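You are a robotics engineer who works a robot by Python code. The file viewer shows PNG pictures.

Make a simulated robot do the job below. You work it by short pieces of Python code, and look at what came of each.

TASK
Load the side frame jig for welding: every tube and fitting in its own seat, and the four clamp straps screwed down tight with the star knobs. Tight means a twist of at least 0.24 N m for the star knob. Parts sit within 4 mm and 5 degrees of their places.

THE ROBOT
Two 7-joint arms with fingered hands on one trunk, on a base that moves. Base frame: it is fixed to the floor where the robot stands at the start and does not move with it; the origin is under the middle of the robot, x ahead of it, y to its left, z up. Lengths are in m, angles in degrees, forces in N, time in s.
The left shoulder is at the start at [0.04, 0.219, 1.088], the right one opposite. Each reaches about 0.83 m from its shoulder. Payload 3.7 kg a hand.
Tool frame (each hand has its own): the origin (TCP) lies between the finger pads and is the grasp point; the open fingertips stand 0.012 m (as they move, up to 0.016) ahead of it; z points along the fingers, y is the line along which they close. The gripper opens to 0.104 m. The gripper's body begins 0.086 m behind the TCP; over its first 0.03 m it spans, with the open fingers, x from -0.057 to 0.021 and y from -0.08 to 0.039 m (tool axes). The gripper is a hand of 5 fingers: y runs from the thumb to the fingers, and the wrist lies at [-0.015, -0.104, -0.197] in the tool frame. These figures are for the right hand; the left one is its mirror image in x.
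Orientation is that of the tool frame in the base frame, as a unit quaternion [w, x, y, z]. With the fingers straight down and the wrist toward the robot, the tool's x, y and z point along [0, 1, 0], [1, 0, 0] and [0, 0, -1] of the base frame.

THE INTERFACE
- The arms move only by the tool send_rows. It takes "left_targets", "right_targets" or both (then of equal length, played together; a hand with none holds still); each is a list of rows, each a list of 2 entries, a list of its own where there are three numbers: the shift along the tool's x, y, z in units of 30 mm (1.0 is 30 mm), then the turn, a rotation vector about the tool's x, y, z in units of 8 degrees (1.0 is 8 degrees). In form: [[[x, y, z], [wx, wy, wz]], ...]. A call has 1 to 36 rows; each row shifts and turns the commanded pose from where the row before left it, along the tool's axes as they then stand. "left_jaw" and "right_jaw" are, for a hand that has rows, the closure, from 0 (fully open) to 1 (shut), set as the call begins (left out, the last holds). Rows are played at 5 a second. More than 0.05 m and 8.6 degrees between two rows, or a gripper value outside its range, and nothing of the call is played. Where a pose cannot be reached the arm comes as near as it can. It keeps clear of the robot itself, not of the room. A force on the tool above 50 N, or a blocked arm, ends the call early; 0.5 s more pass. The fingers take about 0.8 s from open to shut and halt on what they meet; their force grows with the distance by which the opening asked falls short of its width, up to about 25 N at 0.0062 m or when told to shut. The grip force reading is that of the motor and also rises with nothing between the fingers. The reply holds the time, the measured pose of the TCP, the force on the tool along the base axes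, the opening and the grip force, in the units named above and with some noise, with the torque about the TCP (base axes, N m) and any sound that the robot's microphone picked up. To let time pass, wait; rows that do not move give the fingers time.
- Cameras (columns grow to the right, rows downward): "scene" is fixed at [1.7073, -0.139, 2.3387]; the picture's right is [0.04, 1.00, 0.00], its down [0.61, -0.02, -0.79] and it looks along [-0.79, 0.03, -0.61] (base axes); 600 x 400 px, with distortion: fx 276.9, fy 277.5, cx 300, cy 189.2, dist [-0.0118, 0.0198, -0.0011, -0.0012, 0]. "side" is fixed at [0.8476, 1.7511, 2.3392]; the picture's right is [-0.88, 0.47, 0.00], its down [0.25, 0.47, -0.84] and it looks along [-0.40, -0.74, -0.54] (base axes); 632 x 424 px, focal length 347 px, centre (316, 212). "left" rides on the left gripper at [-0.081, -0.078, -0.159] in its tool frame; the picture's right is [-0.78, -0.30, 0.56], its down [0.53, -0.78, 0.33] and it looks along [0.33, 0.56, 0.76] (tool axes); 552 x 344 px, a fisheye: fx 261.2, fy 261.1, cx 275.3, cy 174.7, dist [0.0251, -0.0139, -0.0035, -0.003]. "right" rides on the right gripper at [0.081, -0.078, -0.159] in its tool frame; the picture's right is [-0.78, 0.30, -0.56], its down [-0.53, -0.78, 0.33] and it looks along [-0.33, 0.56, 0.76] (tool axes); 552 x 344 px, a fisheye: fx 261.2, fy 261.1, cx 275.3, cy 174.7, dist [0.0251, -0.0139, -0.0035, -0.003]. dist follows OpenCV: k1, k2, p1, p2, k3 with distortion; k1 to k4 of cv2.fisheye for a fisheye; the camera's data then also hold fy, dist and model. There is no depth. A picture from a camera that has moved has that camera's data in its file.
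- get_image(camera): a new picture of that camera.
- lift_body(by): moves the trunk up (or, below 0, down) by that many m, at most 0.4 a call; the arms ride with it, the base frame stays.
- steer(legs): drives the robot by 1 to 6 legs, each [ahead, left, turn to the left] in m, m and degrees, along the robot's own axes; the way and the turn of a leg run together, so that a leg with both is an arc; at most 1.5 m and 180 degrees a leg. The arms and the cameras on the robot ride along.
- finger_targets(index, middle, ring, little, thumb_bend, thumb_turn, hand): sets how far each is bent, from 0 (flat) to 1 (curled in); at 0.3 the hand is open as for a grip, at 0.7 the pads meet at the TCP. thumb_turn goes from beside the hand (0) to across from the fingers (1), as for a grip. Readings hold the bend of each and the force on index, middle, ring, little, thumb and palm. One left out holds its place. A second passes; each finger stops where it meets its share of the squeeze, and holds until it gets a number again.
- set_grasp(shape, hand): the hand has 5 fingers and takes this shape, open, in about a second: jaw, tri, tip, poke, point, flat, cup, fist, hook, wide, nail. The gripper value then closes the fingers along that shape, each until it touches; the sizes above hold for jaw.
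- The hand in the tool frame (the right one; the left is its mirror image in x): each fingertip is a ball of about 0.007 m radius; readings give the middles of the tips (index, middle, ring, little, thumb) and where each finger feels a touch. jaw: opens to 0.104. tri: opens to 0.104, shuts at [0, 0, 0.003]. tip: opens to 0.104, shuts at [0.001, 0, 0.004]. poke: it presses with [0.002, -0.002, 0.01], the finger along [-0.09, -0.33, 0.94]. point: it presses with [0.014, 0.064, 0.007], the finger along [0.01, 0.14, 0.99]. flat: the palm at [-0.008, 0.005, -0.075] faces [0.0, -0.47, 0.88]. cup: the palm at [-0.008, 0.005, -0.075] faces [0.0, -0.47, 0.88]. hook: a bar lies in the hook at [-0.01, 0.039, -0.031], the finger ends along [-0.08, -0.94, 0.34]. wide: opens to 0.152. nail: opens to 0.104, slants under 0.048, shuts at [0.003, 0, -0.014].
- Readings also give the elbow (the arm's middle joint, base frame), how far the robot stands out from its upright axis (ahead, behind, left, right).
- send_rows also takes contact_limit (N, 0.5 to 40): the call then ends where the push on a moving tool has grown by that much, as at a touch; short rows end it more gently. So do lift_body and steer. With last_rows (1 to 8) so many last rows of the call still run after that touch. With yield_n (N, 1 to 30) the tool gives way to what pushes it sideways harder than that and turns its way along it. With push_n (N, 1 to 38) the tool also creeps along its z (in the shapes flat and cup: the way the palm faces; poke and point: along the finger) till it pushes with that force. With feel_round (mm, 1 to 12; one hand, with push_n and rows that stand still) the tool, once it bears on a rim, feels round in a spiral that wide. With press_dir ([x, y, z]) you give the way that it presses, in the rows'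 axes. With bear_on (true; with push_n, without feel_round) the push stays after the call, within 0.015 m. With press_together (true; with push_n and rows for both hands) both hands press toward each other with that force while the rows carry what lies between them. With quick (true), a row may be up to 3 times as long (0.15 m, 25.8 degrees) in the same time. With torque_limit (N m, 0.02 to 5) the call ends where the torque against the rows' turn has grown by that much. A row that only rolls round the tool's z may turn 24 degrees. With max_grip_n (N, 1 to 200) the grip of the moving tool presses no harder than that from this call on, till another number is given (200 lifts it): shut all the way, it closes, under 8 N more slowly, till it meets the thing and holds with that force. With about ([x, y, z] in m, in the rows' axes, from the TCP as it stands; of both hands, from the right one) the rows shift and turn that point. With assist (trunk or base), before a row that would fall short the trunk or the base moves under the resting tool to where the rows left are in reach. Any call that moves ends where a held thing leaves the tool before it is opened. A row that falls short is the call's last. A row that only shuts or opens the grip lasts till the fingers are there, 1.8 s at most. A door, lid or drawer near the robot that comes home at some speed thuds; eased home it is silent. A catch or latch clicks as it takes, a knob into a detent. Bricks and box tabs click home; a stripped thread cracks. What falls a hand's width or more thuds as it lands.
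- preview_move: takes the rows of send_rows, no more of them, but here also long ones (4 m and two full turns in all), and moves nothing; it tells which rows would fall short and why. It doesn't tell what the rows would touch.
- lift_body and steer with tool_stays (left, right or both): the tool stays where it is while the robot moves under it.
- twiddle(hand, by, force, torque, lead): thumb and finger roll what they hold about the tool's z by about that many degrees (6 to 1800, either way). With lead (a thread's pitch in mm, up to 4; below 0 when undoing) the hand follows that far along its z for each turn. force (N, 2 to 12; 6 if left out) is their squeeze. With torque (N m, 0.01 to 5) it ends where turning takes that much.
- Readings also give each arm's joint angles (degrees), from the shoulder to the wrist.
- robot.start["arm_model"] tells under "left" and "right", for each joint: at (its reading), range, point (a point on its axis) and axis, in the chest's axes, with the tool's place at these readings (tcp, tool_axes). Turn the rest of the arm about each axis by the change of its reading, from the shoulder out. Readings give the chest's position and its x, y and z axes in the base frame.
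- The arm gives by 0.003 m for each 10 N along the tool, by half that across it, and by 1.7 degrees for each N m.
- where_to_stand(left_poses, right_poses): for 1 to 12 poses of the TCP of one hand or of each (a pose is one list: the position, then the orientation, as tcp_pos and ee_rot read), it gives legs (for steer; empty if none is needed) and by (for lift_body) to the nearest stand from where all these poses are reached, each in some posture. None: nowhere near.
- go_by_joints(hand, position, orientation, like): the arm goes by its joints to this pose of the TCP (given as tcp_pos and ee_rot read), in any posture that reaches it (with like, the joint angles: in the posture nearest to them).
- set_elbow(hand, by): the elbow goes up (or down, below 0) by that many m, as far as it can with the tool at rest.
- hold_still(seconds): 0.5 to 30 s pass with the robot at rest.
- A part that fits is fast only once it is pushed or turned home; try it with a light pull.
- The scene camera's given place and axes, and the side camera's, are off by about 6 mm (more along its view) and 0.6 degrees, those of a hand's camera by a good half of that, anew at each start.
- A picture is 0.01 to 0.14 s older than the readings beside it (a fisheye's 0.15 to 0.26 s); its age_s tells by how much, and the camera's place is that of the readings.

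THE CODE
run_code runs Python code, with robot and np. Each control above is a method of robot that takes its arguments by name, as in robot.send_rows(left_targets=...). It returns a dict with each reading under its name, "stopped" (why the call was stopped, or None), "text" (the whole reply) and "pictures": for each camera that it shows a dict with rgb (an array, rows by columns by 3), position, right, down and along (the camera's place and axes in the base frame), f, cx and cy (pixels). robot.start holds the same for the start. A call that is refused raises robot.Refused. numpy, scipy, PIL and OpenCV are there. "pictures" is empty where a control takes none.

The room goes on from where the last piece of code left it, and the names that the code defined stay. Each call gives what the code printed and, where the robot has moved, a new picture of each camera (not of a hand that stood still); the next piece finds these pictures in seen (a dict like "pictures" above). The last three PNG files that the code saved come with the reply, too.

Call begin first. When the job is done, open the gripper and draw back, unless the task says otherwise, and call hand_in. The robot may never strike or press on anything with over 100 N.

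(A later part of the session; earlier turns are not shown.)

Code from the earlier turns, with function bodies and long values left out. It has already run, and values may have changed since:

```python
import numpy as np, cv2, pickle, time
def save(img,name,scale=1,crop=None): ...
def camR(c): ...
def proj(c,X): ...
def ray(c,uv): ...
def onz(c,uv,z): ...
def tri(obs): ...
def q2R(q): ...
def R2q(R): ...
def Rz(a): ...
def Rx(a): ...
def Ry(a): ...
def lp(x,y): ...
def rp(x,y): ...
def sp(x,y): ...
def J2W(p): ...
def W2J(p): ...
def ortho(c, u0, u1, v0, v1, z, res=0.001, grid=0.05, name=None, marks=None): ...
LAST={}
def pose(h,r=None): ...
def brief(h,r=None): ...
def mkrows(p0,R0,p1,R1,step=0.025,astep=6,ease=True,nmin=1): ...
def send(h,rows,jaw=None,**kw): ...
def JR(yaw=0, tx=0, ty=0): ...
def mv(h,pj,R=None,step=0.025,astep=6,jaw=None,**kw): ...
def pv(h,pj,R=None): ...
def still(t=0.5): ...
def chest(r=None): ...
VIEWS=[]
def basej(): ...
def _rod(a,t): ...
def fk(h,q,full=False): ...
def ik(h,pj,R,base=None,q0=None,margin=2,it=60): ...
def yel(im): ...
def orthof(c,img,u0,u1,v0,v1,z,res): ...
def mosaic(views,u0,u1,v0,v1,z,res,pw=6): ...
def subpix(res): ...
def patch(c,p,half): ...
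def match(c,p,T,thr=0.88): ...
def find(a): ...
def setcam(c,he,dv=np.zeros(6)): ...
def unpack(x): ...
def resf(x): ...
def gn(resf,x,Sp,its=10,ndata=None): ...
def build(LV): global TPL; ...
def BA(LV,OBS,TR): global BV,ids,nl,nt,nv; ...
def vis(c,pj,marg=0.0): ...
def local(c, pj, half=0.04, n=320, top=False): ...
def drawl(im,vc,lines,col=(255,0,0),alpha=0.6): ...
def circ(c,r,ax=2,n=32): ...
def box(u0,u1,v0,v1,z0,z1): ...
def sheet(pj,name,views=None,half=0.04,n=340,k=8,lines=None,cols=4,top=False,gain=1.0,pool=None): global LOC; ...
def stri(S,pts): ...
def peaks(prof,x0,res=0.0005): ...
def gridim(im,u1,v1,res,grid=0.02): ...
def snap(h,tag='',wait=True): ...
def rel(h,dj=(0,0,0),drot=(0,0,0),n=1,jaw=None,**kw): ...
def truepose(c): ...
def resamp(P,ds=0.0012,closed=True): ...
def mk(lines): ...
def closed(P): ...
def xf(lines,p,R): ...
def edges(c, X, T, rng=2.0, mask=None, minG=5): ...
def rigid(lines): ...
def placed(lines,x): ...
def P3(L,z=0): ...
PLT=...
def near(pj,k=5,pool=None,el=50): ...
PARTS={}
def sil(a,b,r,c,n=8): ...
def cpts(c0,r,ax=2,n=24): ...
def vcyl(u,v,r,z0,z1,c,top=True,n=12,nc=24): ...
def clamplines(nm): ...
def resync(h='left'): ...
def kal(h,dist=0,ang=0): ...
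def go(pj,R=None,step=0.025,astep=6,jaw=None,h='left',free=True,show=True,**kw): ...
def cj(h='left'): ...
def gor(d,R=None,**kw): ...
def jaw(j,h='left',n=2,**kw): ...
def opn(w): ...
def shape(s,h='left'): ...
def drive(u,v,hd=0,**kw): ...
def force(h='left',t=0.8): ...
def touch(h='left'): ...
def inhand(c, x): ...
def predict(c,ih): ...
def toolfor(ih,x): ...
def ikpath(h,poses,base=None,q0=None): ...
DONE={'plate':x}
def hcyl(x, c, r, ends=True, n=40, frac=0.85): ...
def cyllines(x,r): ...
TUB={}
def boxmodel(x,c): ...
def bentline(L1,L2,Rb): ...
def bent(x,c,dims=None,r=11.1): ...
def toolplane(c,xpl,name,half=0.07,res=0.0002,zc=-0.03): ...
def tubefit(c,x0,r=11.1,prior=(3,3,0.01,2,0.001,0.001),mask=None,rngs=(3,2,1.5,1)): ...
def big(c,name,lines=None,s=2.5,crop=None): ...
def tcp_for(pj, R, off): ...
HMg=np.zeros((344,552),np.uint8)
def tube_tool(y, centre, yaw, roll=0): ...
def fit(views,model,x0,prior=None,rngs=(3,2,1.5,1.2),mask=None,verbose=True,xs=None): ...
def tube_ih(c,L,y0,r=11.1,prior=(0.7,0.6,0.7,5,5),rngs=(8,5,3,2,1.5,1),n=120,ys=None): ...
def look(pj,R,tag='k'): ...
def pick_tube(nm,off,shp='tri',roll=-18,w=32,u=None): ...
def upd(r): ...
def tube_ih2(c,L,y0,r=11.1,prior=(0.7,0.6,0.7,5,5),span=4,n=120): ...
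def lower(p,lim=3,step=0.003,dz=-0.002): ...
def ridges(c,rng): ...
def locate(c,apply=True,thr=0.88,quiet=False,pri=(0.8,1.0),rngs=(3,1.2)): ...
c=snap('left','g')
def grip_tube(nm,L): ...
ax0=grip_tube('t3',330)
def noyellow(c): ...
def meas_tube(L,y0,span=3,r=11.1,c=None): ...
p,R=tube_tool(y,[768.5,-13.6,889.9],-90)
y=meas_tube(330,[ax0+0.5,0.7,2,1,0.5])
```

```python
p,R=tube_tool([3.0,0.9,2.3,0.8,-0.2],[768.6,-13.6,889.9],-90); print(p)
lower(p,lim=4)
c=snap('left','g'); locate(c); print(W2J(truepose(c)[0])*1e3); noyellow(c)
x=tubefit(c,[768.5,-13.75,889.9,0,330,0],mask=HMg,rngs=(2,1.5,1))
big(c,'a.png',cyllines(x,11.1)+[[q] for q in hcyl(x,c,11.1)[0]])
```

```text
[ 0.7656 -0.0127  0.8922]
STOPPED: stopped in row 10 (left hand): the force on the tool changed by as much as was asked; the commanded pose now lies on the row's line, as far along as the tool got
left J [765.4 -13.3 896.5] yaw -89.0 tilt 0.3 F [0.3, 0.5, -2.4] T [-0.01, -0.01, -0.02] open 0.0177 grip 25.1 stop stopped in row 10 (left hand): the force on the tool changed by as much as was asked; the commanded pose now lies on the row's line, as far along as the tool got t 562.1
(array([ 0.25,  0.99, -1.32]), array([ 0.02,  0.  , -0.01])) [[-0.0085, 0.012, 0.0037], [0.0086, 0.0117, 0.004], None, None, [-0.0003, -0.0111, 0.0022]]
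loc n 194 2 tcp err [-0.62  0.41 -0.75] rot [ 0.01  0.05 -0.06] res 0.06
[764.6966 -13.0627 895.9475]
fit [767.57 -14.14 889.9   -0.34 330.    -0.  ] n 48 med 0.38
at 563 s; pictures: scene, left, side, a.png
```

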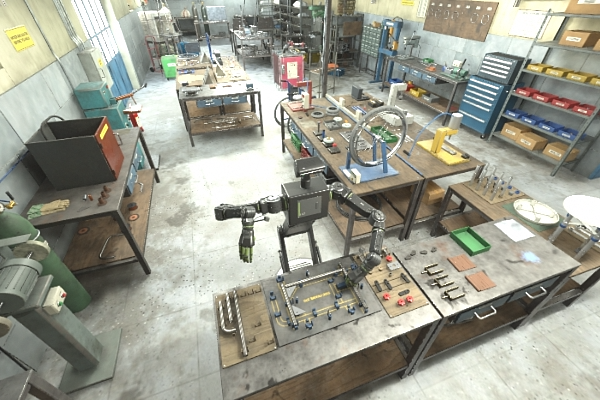

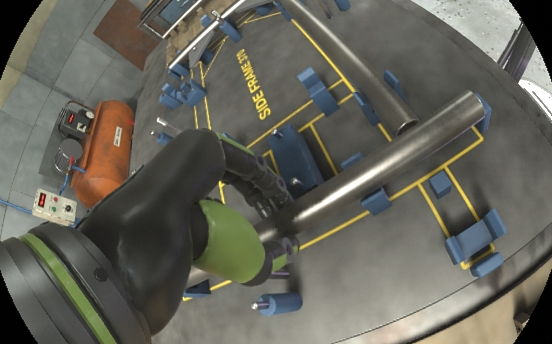

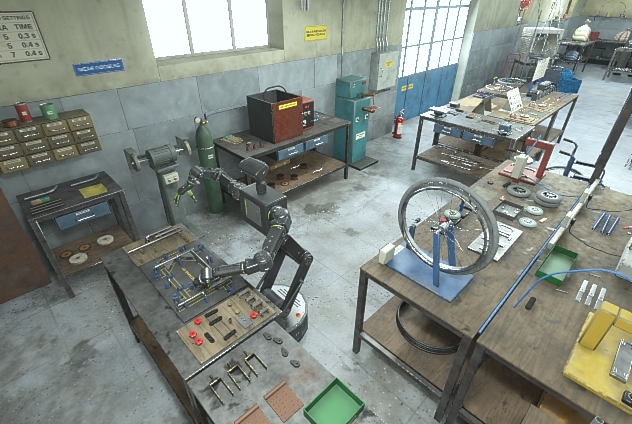

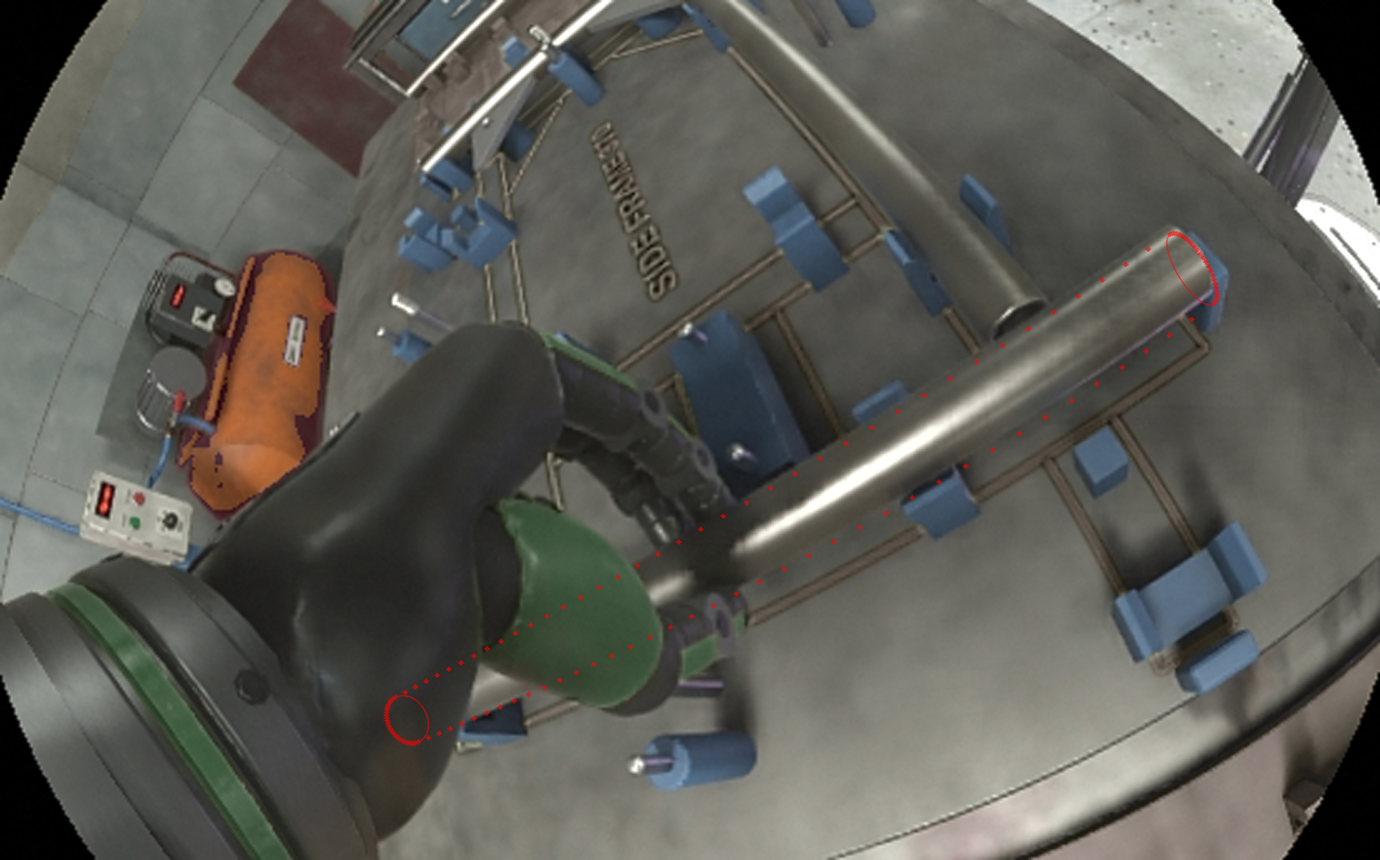

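```python
yA=[3.0,0.9,2.3,0.8,-0.2]
p,R=tube_tool(yA,[768.8,-13.6,889.9],-90,-22); print(p)
go(p+[0,0,0.006],R,step=0.003,astep=2.5,contact_limit=5); print(force())
lower(p,lim=4,step=0.002)
c=snap('left','g'); locate(c); print(W2J(truepose(c)[0])*1e3); noyellow(c)
x=tubefit(c,[768.5,-13.75,889.9,0,330,0],mask=HMg,rngs=(2,1.5,1))
big(c,'a.png',cyllines(x,11.1)+[[q] for q in hcyl(x,c,11.1)[0]])
```

```text
[ 0.7658 -0.0119  0.8917]
left J [766.4 -12.1 896.5] yaw -88.9 tilt 21.8 F [-0.8, -0.3, -2.7] T [-0.02, -0.02, -0.05] open 0.0177 grip 25.2 stop None t 566.2
(array([-0.19, -0.08, -2.42]), array([ 0.01, -0.01, -0.04]))
STOPPED: stopped in row 6 (left hand): the force on the tool changed by as much as was asked; the commanded pose now lies on the row's line, as far along as the tool got
left J [765.9 -12.7 891.7] yaw -89.1 tilt 21.7 F [1.0, -1.7, -0.9] T [-0.03, -0.01, -0.01] open 0.0177 grip 24.7 stop stopped in row 6 (left hand): the force on the tool changed by as much as was asked; the commanded pose now lies on the row's line, as far along as the tool got t 568.9
(array([-0.26, -1.57, -1.21]), array([ 0.01, -0.  , -0.01])) [[-0.0079, 0.0109, 0.0024], [0.0086, 0.0107, 0.0045], None, None, [0.0007, -0.0108, 0.0018]]
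loc n 106 0 tcp err [-1.13  0.61  0.38] rot [-0.01  0.05  0.03] res 0.03
[764.8264 -12.1194 892.1819]
fit [767.67 -14.15 889.9   -0.15 330.     0.  ] n 86 med 0.18
at 570 s; pictures: scene, left, side, a.png
```

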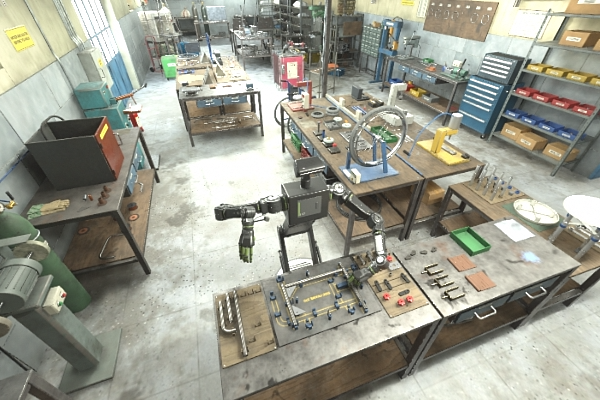

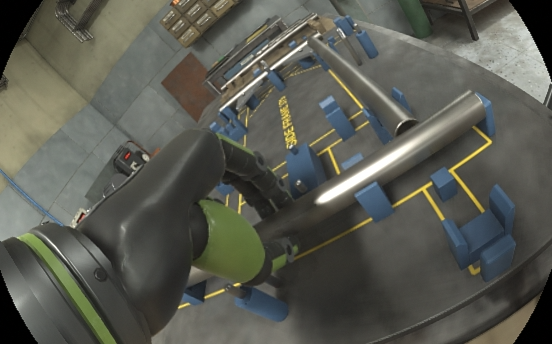

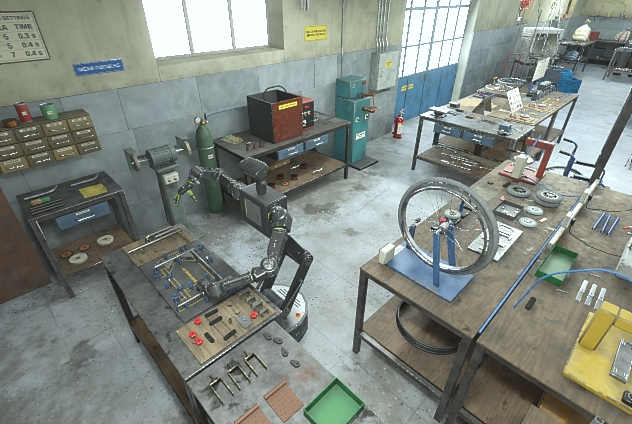

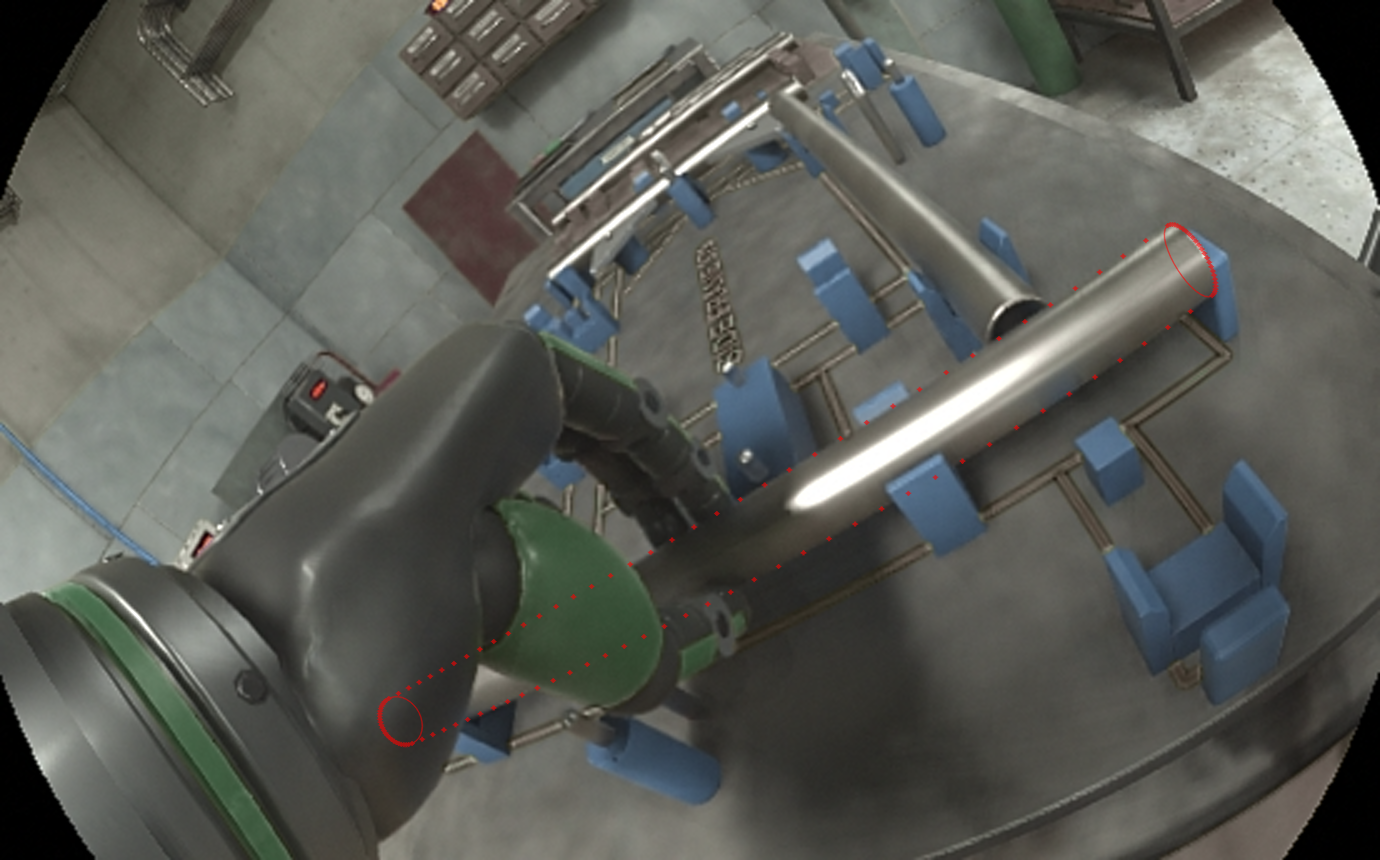

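```python
jaw(opn(32)); gor([0,0,0.035],step=0.006,contact_limit=3); gor([0,0,0.04])
ca=look([0.68,0.0,0.98],JR(-30)); cb=look([0.88,0.04,0.98],JR(-10))
x=fit([ca,cb],lambda x,c:hcyl(x,c,11.0,n=80),[768.5,-13.75,889.9,0,330,0],prior=[3,3,1,1,0.001,0.3],rngs=(2,1.5,1)); DONE['A']=x
S1=sheet([0.63,-0.02,0.89],'b.png',views=[ca],half=0.06,n=500,lines=cyllines(x,11.1))
S1=sheet([0.91,-0.02,0.89],'c.png',views=[cb],half=0.06,n=500,lines=cyllines(x,11.1))
go([0.76,-0.05,1.0],JR(-60))
drive(0.222,-0.62)
x0=pick_tube('t4',18.5,'tri',roll=-21)
```

```text
open 0.0332 grip 0.0 ff [0.1, 0.0, 0.0, 0.0, 0.1, 0.0] F [0.0, -1.1, 0.2] tips [[-8.1, 23.0, 4.7], [9.3, 24.3, 4.2], [25.7, -6.5, -52.8], [35.7, -7.7, -62.1], [0.0, -24.2, 3.2]]
left J [765.6 -13.2 927.7] yaw -89.0 tilt 21.8 F [-0.3, 0.6, -0.3] T [0.0, -0.03, 0.0] open 0.0329 grip 0.0 stop None t 573.9
left J [764. -11. 966.] yaw -89.0 tilt 21.8 F [0.3, 0.2, -0.1] T [-0.01, 0.02, 0.0] open 0.0329 grip 0.0 stop None t 574.8
loc n 104 4 tcp err [ 0.81 -0.31  0.86] rot [-0.01 -0.02 -0.05] res 0.05
loc n 227 0 tcp err [-0.11 -0.23 -0.92] rot [-0.01  0.01  0.04] res 0.03
fit [767.52 -13.44 889.82  -0.06 330.     0.11] n 231 med 0.19
left J [761.9 -49.3 999.9] yaw -60.1 tilt 0.1 F [0.0, 0.0, -0.8] T [0.0, 0.02, -0.02] open 0.0329 grip 0.1 stop None t 583.9
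base [ 0.2227 -0.625  -0.6297] None
left J [ 782.5 -684.4  970.2] yaw -90.2 tilt 20.9 F [0.4, -0.6, 1.5] T [0.02, -0.07, 0.0] open 0.0329 grip 0.0 stop None t 590.3
left J [ 781.5 -683.3  907.2] yaw -90.2 tilt 20.9 F [0.3, 0.0, 0.9] T [0.01, 0.01, 0.02] open 0.0329 grip 0.1 stop None t 591.7
left J [ 782.1 -685.   881.4] yaw -90.2 tilt 20.9 F [0.4, 0.1, -0.2] T [0.01, 0.03, 0.0] open 0.0329 grip 0.1 stop None t 593.8
(array([-0.3 , -0.08, -0.06]), array([ 0.02,  0.  , -0.02])) None [63.1, 11.8, -68.5, 50.1, 115.4, -57.1, -75.1]
fit [ 764.2  -685.29  880.13    0.13  369.75    0.  ] n 80 med 0.31
[ 782.2084 -685.061   881.5   ]
at 595 s; pictures: scene, right, left, side, b.png, c.png, a.png
```

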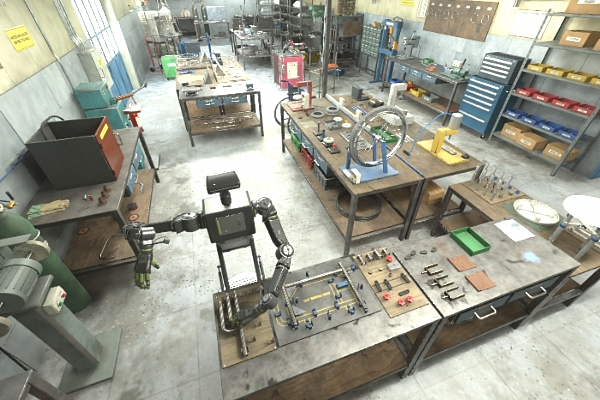

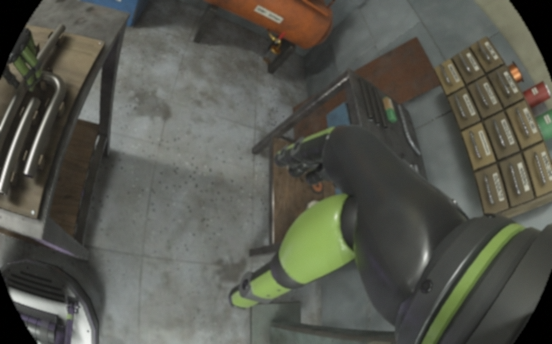

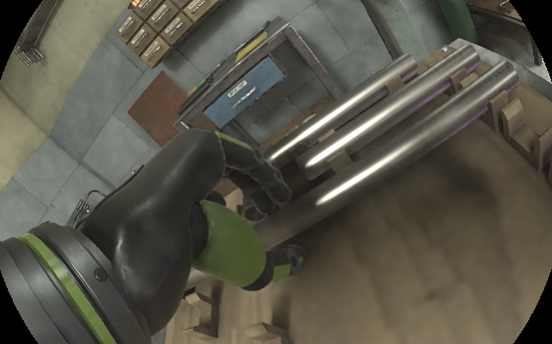

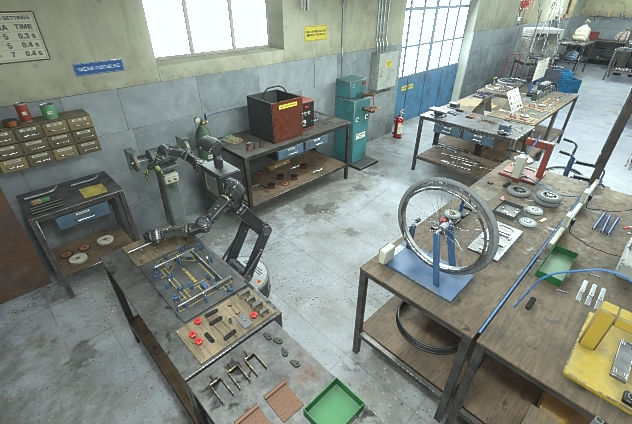

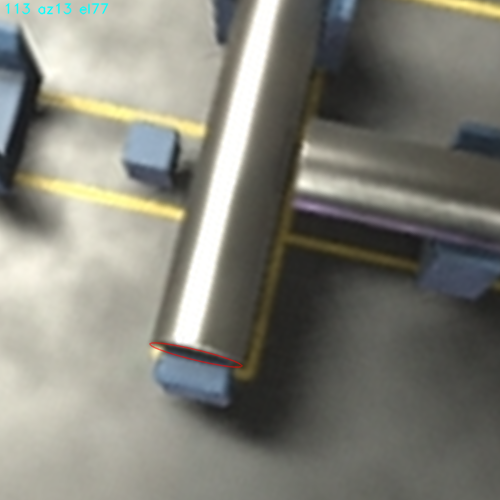

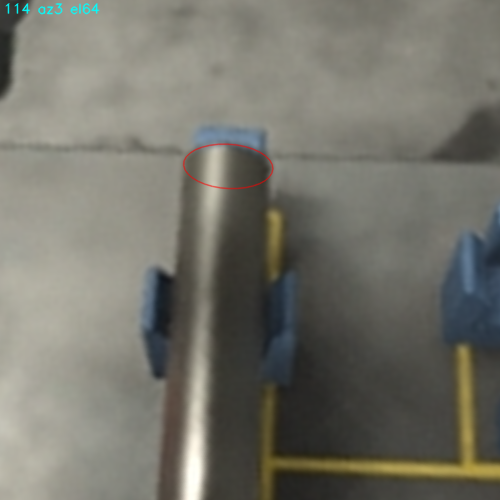

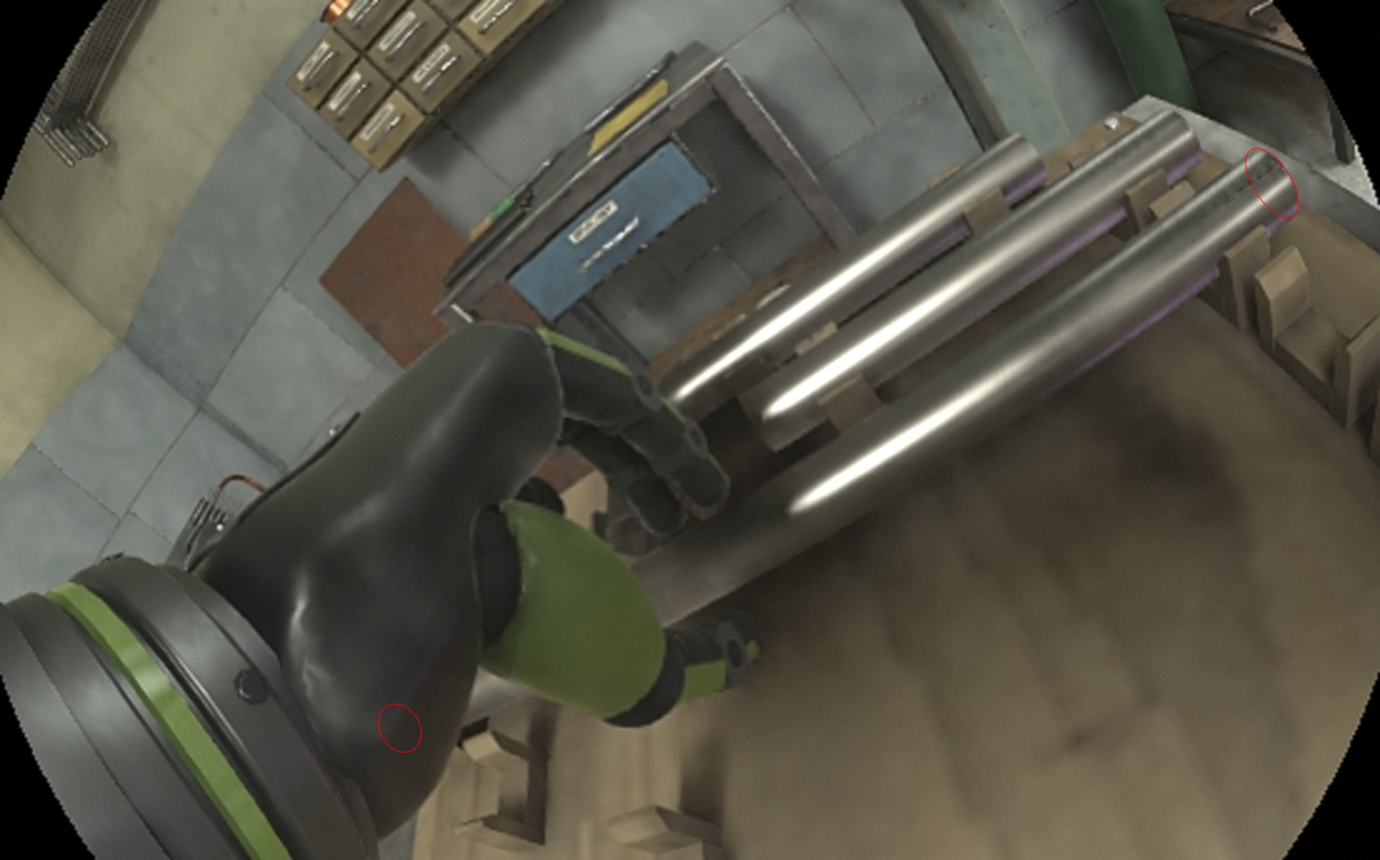

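```python
ax0=grip_tube('t4',370)
go([0.80,-0.55,0.985],JR(-60),step=0.015,astep=3)
drive(0.228,-0.45)
y=np.array([ax0,0,2,0,1.5]); p,R=tube_tool(y,[853.5,-211.1,950],0)
go([p[0],p[1],0.985],R,step=0.02,astep=4); go(p,R,step=0.01,contact_limit=4); print(LAST['left_joint angles'],force())
y=meas_tube(370,y,span=4)
```

```text
open 0.0269 grip 0.0 ff [0.0, 0.1, 0.1, 0.0, 0.1, 0.2] F [0.5, 1.1, 0.8] tips [[-7.5, 20.4, 3.6], [8.8, 21.0, 4.0], [24.6, -6.5, -55.5], [35.7, -7.7, -62.1], [-1.2, -22.0, 3.2]]
open 0.0144 grip 24.6 ff [11.6, 11.6, 0.0, 0.0, 23.5, 0.0] F [0.5, 0.5, 0.2] tips [[-8.0, 15.7, 4.1], [8.3, 15.3, 3.4], [23.6, -7.9, -63.5], [36.2, -7.1, -67.6], [-0.1, -15.1, 3.2]]
[[-0.0084, 0.0115, 0.0031], [0.008, 0.0125, 0.0038], None, None, [0.0002, -0.0096, 0.0027]] (array([ 0.34,  0.29, -0.37]), array([ 0.02, -0.01,  0.06]))
fit [ 763.84 -684.93  880.13    0.01  369.75    0.  ] n 68 med 0.24
[-18.1776  -0.1634   1.0792] [-18.9831  -0.4399   0.9694]
left J [ 782.1 -684.3  902.6] yaw -89.9 tilt 21.1 F [0.0, -1.1, -2.8] T [0.03, -0.05, 0.01] open 0.0145 grip 25.1 stop None t 600.3
(array([-0.26, -0.  , -2.56]), array([ 0.03, -0.03,  0.  ])) [[-0.0084, 0.0107, 0.004], [0.0074, 0.0123, 0.0036], None, None, [-0.0006, -0.011, 0.0025]]
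left J [ 781.9 -683.3  974. ] yaw -89.9 tilt 21.1 F [-0.3, 0.6, -2.4] T [0.05, -0.03, 0.0] open 0.0144 grip 24.5 stop None t 602.9
left J [ 801.2 -550.   983. ] yaw -60.1 tilt 0.1 F [-0.3, 0.0, -2.2] T [0.05, -0.07, -0.01] open 0.0145 grip 24.7 stop None t 606.4
base [ 0.2275 -0.45    0.2703] None
left J [ 852.7 -190.8  987.5] yaw 0.3 tilt 1.5 F [-0.5, -0.9, -2.0] T [0.07, -0.01, 0.01] open 0.0148 grip 25.1 stop None t 612.7
left J [ 852.9 -192.   951.7] yaw 0.3 tilt 1.4 F [-0.7, -0.2, -3.3] T [0.05, 0.02, -0.02] open 0.0149 grip 25.1 stop None t 614.6
[85.2, 45.9, -92.5, 81.3, 63.1, -54.1, 45.4] (array([-0.06, -0.05, -2.85]), array([ 0.04,  0.01, -0.03]))
loc n 145 4 tcp err [-0.41  0.3   0.76] rot [-0.01  0.    0.1 ] res 0.05
[[-0.0098, 0.0124, 0.0045], [0.0075, 0.0123, 0.0038], None, None, [-0.0012, -0.01, 0.0031]]
fit [-18.55   1.21   1.42   0.68   6.67] n 141 med 0.3
[ 853.6 -210.2  949.4   89.6  370.     5.3]
at 616 s; pictures: scene, right, left, side, a.png
```

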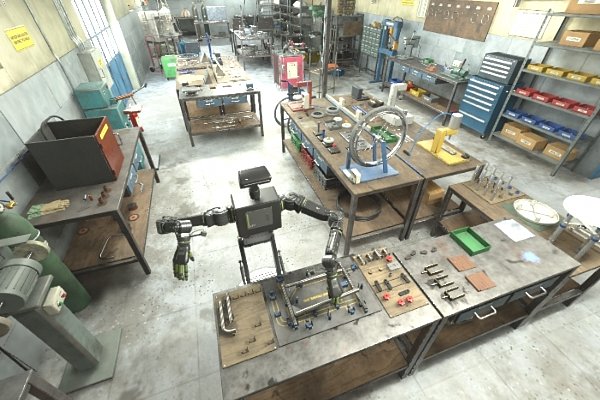

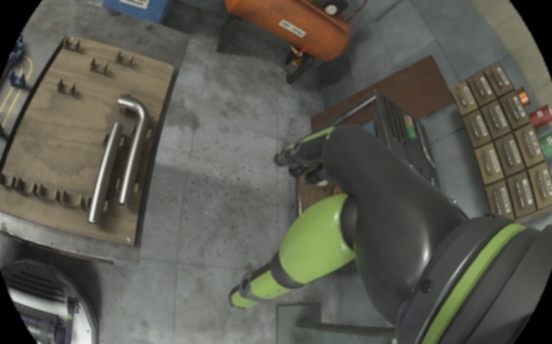

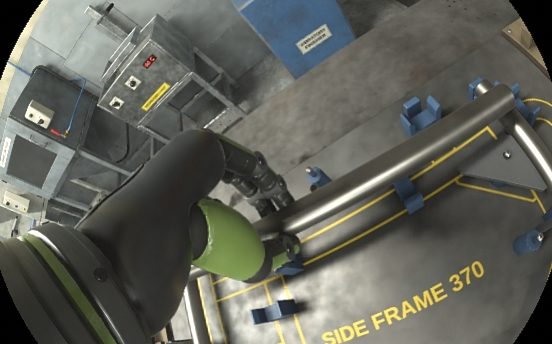

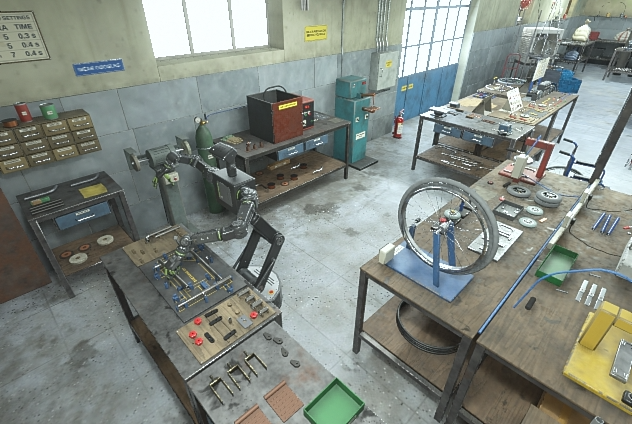

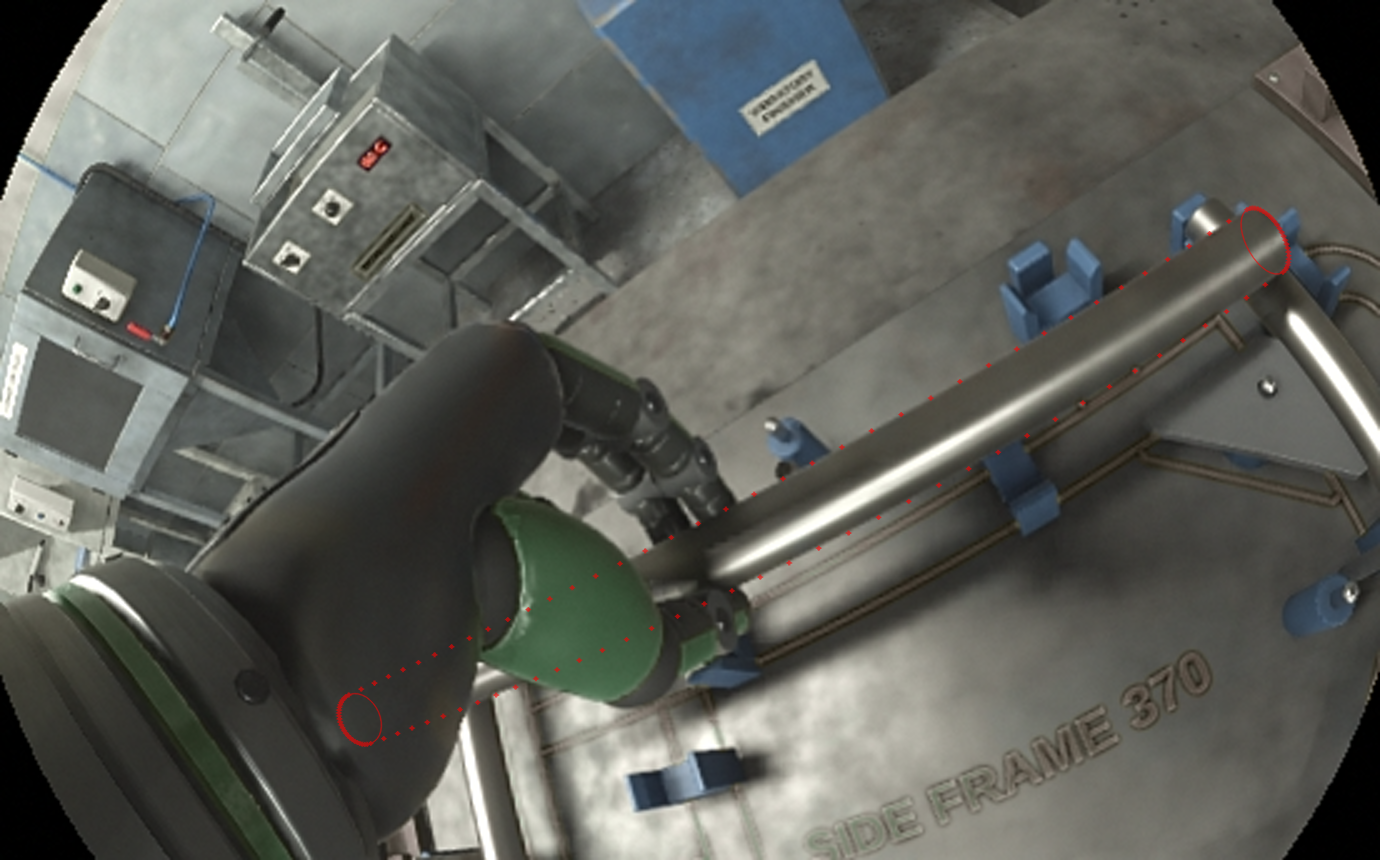

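```python
p,R=tube_tool(y,[853.5,-211.0,889.9],0); print(p)
go(p+[0,0,0.05],R,step=0.006,astep=1.5)
y=meas_tube(370,[ax0-0.5,1,2.2,y[3],y[4]],span=2)
p,R=tube_tool(y,[853.7,-211.0,889.9],0); print(p)
go(p+[0,0,0.026],R,step=0.005,astep=1,contact_limit=3); print(force())
y=meas_tube(370,[ax0-0.5,1,2.2,y[3],y[4]],span=2)
```

```text
[ 0.8523 -0.1923  0.8913]
left J [ 852.3 -194.2  941.6] yaw 0.7 tilt 6.4 F [-0.1, 0.8, -2.5] T [0.04, 0.02, 0.05] open 0.0149 grip 25.5 stop None t 618.1
loc n 158 3 tcp err [0.42 0.08 0.21] rot [ 0.01 -0.01  0.05] res 0.03
[[-0.0095, 0.0117, 0.0044], [0.0079, 0.0124, 0.0032], None, None, [-0.0005, -0.0102, 0.0023]]
fit [-19.18   0.6    2.55  -0.04   7.32] n 141 med 0.27
[ 853.7 -213.5  939.1   90.8  370.     1. ]
[ 0.8531 -0.1915  0.8924]
left J [ 851.9 -189.8  918.6] yaw -0.4 tilt 7.2 F [1.0, -0.6, -2.5] T [0.04, 0.02, -0.02] open 0.0149 grip 25.0 stop None t 620.4
(array([ 0.16, -0.08, -3.01]), array([0.06, 0.01, 0.  ]))
loc n 88 3 tcp err [ 0.3   1.22 -0.09] rot [0.07 0.02 0.02] res 0.03
[[-0.0082, 0.0115, 0.004], [0.0079, 0.0116, 0.0017], None, None, [-0.0006, -0.0108, 0.0032]]
fit [-19.24   1.72   1.89   0.19   6.57] n 145 med 0.35
[ 853.7 -208.2  916.8   89.5  370.    -0.6]
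at 622 s; pictures: scene, left, side, a.png
```

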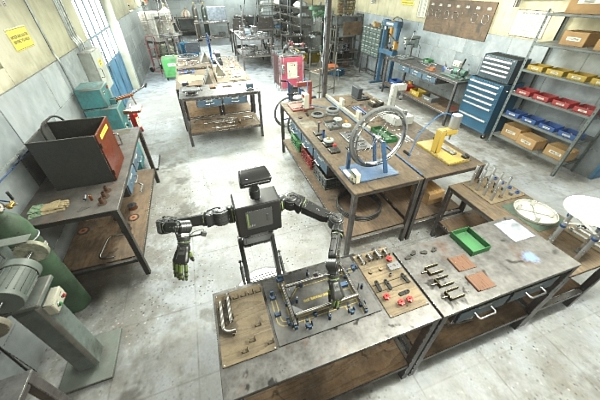

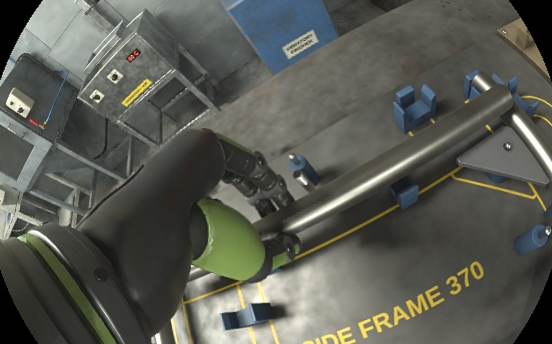

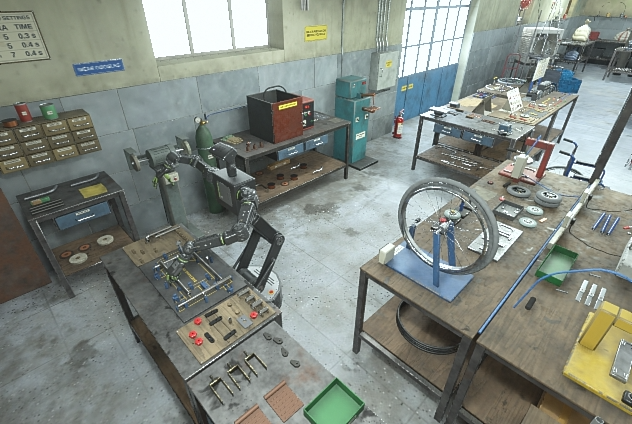

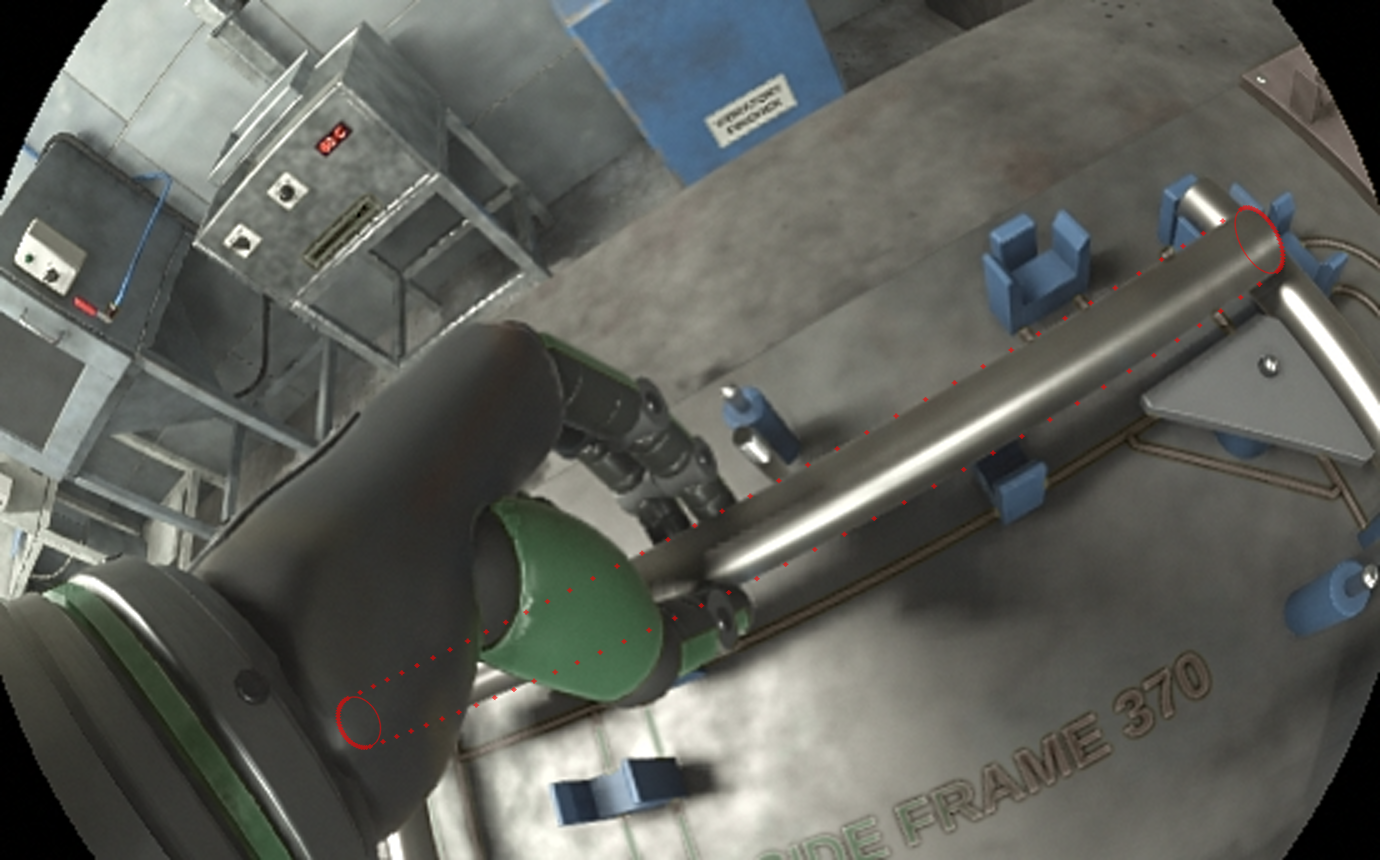

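```python
p,R=tube_tool([-19.2,1.1,2.2,0.1,6.9],[853.6,-211.2,889.9],0); print(p)
go(p+[0,0,0.015],R,step=0.004,contact_limit=3); print(force())
lower(p,lim=4,step=0.002)
c=snap('left','g'); locate(c); print(W2J(truepose(c)[0])*1e3); noyellow(c)
x=tubefit(c,[853.5,-211.1,889.9,90,370,0],mask=HMg,rngs=(2,1.5,1))
big(c,'a.png',cyllines(x,11.1)+[[q] for q in hcyl(x,c,11.1)[0]])
```

```text
[ 0.8525 -0.1917  0.8921]
left J [ 852.2 -192.1  907.4] yaw 0.2 tilt 7.1 F [-0.1, 0.6, -2.1] T [0.03, 0.03, 0.02] open 0.0149 grip 24.7 stop None t 623.0
(array([ 0.19,  0.06, -3.1 ]), array([ 0.07, -0.  ,  0.01]))
STOPPED: stopped in row 11 (left hand): the force on the tool changed by as much as was asked; the commanded pose now lies on the row's line, as far along as the tool got
left J [ 852.1 -192.3  891.5] yaw 0.2 tilt 7.1 F [0.5, 0.8, -1.4] T [0.04, 0.02, -0.01] open 0.0149 grip 25.1 stop stopped in row 11 (left hand): the force on the tool changed by as much as was asked; the commanded pose now lies on the row's line, as far along as the tool got t 627.0
(array([ 1.05,  0.31, -1.72]), array([ 0.02, -0.01,  0.04])) [[-0.0087, 0.0113, 0.004], [0.008, 0.0124, 0.0017], None, None, [-0.0009, -0.0106, 0.0032]]
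loc n 71 2 tcp err [-0.19  0.13  1.07] rot [-0.    0.01  0.05] res 0.03
[ 852.1166 -192.5659  892.5657]
fit [ 853.32 -212.32  889.9    90.    370.      0.  ] n 100 med 0.32
at 628 s; pictures: scene, left, side, a.png
```

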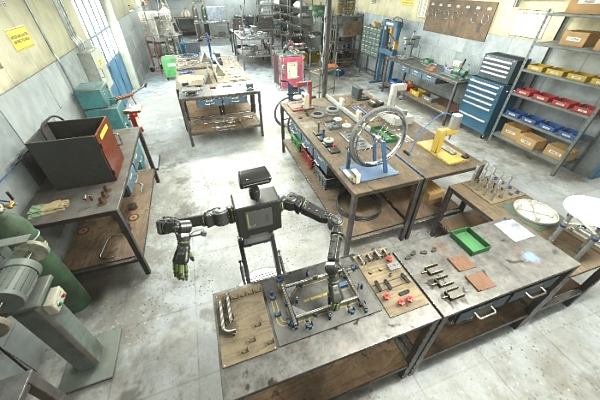

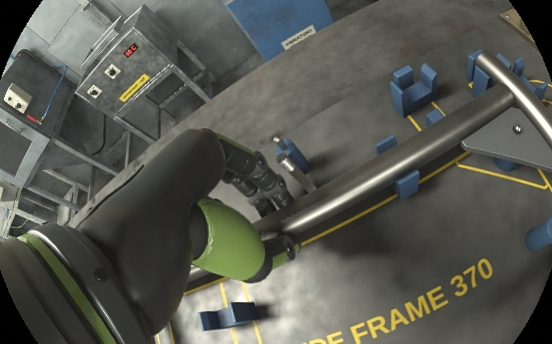

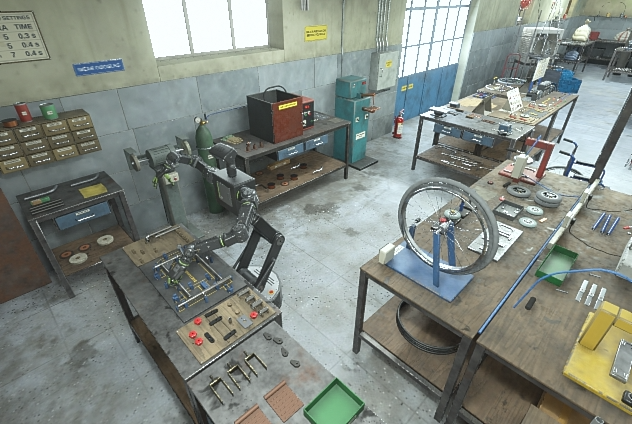

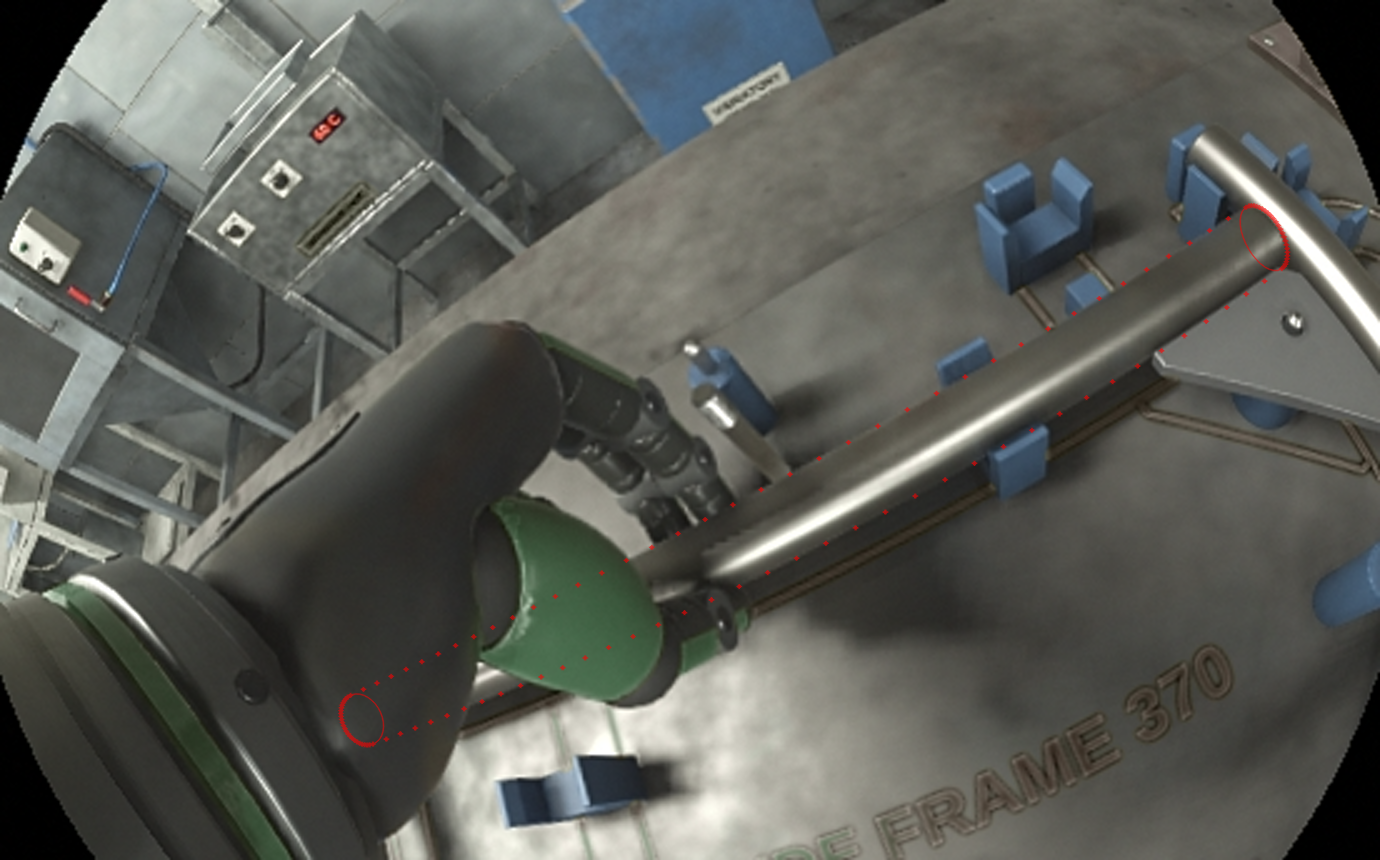

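```python
jaw(opn(30)); gor([0,0.002,0.04],step=0.006,contact_limit=3); gor([0,0,0.04])
ca=look([0.87,-0.30,0.98],JR(-10)); cb=look([0.85,-0.02,0.98],JR(0))
for c in(ca,cb): noyellow(c)
x=fit([ca,cb],lambda x,c:hcyl(x,c,11.0,n=80),[853.5,-211.5,889.9,90,370,0],prior=[3,3,1,1,0.001,0.3],rngs=(2,1.5,1)); DONE['C']=x
S1=sheet([0.85,-0.38,0.89],'b.png',views=[ca],half=0.06,n=500,lines=cyllines(x,11.1))
S1=sheet([0.85,-0.03,0.89],'c.png',views=[cb],half=0.06,n=500,lines=cyllines(x,11.1))
go([0.74,-0.35,1.0],JR(-60))
drive(0.222,-0.70)
x0=pick_tube('t5',8.5,'tri',roll=-19)
```

```text
open 0.03 grip 0.0 ff [0.1, 0.0, 0.0, 0.0, 0.0, 0.0] F [0.4, 0.4, 0.4] tips [[-9.0, 22.2, 3.4], [7.6, 21.8, 3.7], [25.2, -7.1, -56.3], [35.3, -8.0, -61.9], [0.0, -23.9, 3.3]]
left J [ 851.4 -190.4  931.4] yaw 0.2 tilt 7.1 F [0.1, 0.2, 0.8] T [-0.01, 0.03, 0.02] open 0.03 grip 0.1 stop None t 632.1
left J [ 852.3 -189.8  973.2] yaw 0.2 tilt 7.1 F [-0.2, 0.0, 0.3] T [-0.01, 0.02, 0.03] open 0.03 grip 0.0 stop None t 633.1
loc n 80 0 tcp err [-1.29 -0.2  -0.14] rot [-0.01  0.03 -0.04] res 0.06
loc n 178 1 tcp err [ 0.53  0.21 -0.44] rot [-0.01 -0.01  0.01] res 0.05
fit [ 853.79 -210.53  889.12   89.9   370.     -0.06] n 245 med 0.18
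left J [ 737.1 -350.   999. ] yaw -60.1 tilt 0.3 F [-0.1, 0.3, 0.1] T [0.01, 0.0, 0.02] open 0.03 grip 0.0 stop None t 643.2
base [ 0.2153 -0.7065 -0.4297] None
left J [ 673.4 -727.8  973.6] yaw -90.1 tilt 18.9 F [0.6, 0.2, 0.2] T [-0.01, 0.03, 0.05] open 0.0308 grip 0.0 stop None t 648.3
left J [ 673.9 -729.3  907.1] yaw -90.0 tilt 18.8 F [-0.6, 0.2, 0.6] T [-0.03, -0.03, -0.01] open 0.0308 grip 0.1 stop None t 649.7
left J [ 675.4 -726.9  882.1] yaw -89.7 tilt 18.7 F [-0.6, 0.8, 0.5] T [-0.01, -0.03, -0.03] open 0.0308 grip 0.0 stop None t 651.5
(array([0.2 , 0.22, 0.13]), array([-0.02,  0.04, -0.02])) None [61.5, 32.8, -79.4, 88.2, 110.6, -42.8, -57.0]
fit [ 665.61 -728.56  880.13   -0.02  174.95   -0.  ] n 90 med 0.16
[ 675.3214 -726.9665  882.2   ]
at 653 s; pictures: scene, right, left, side, b.png, c.png, a.png
```

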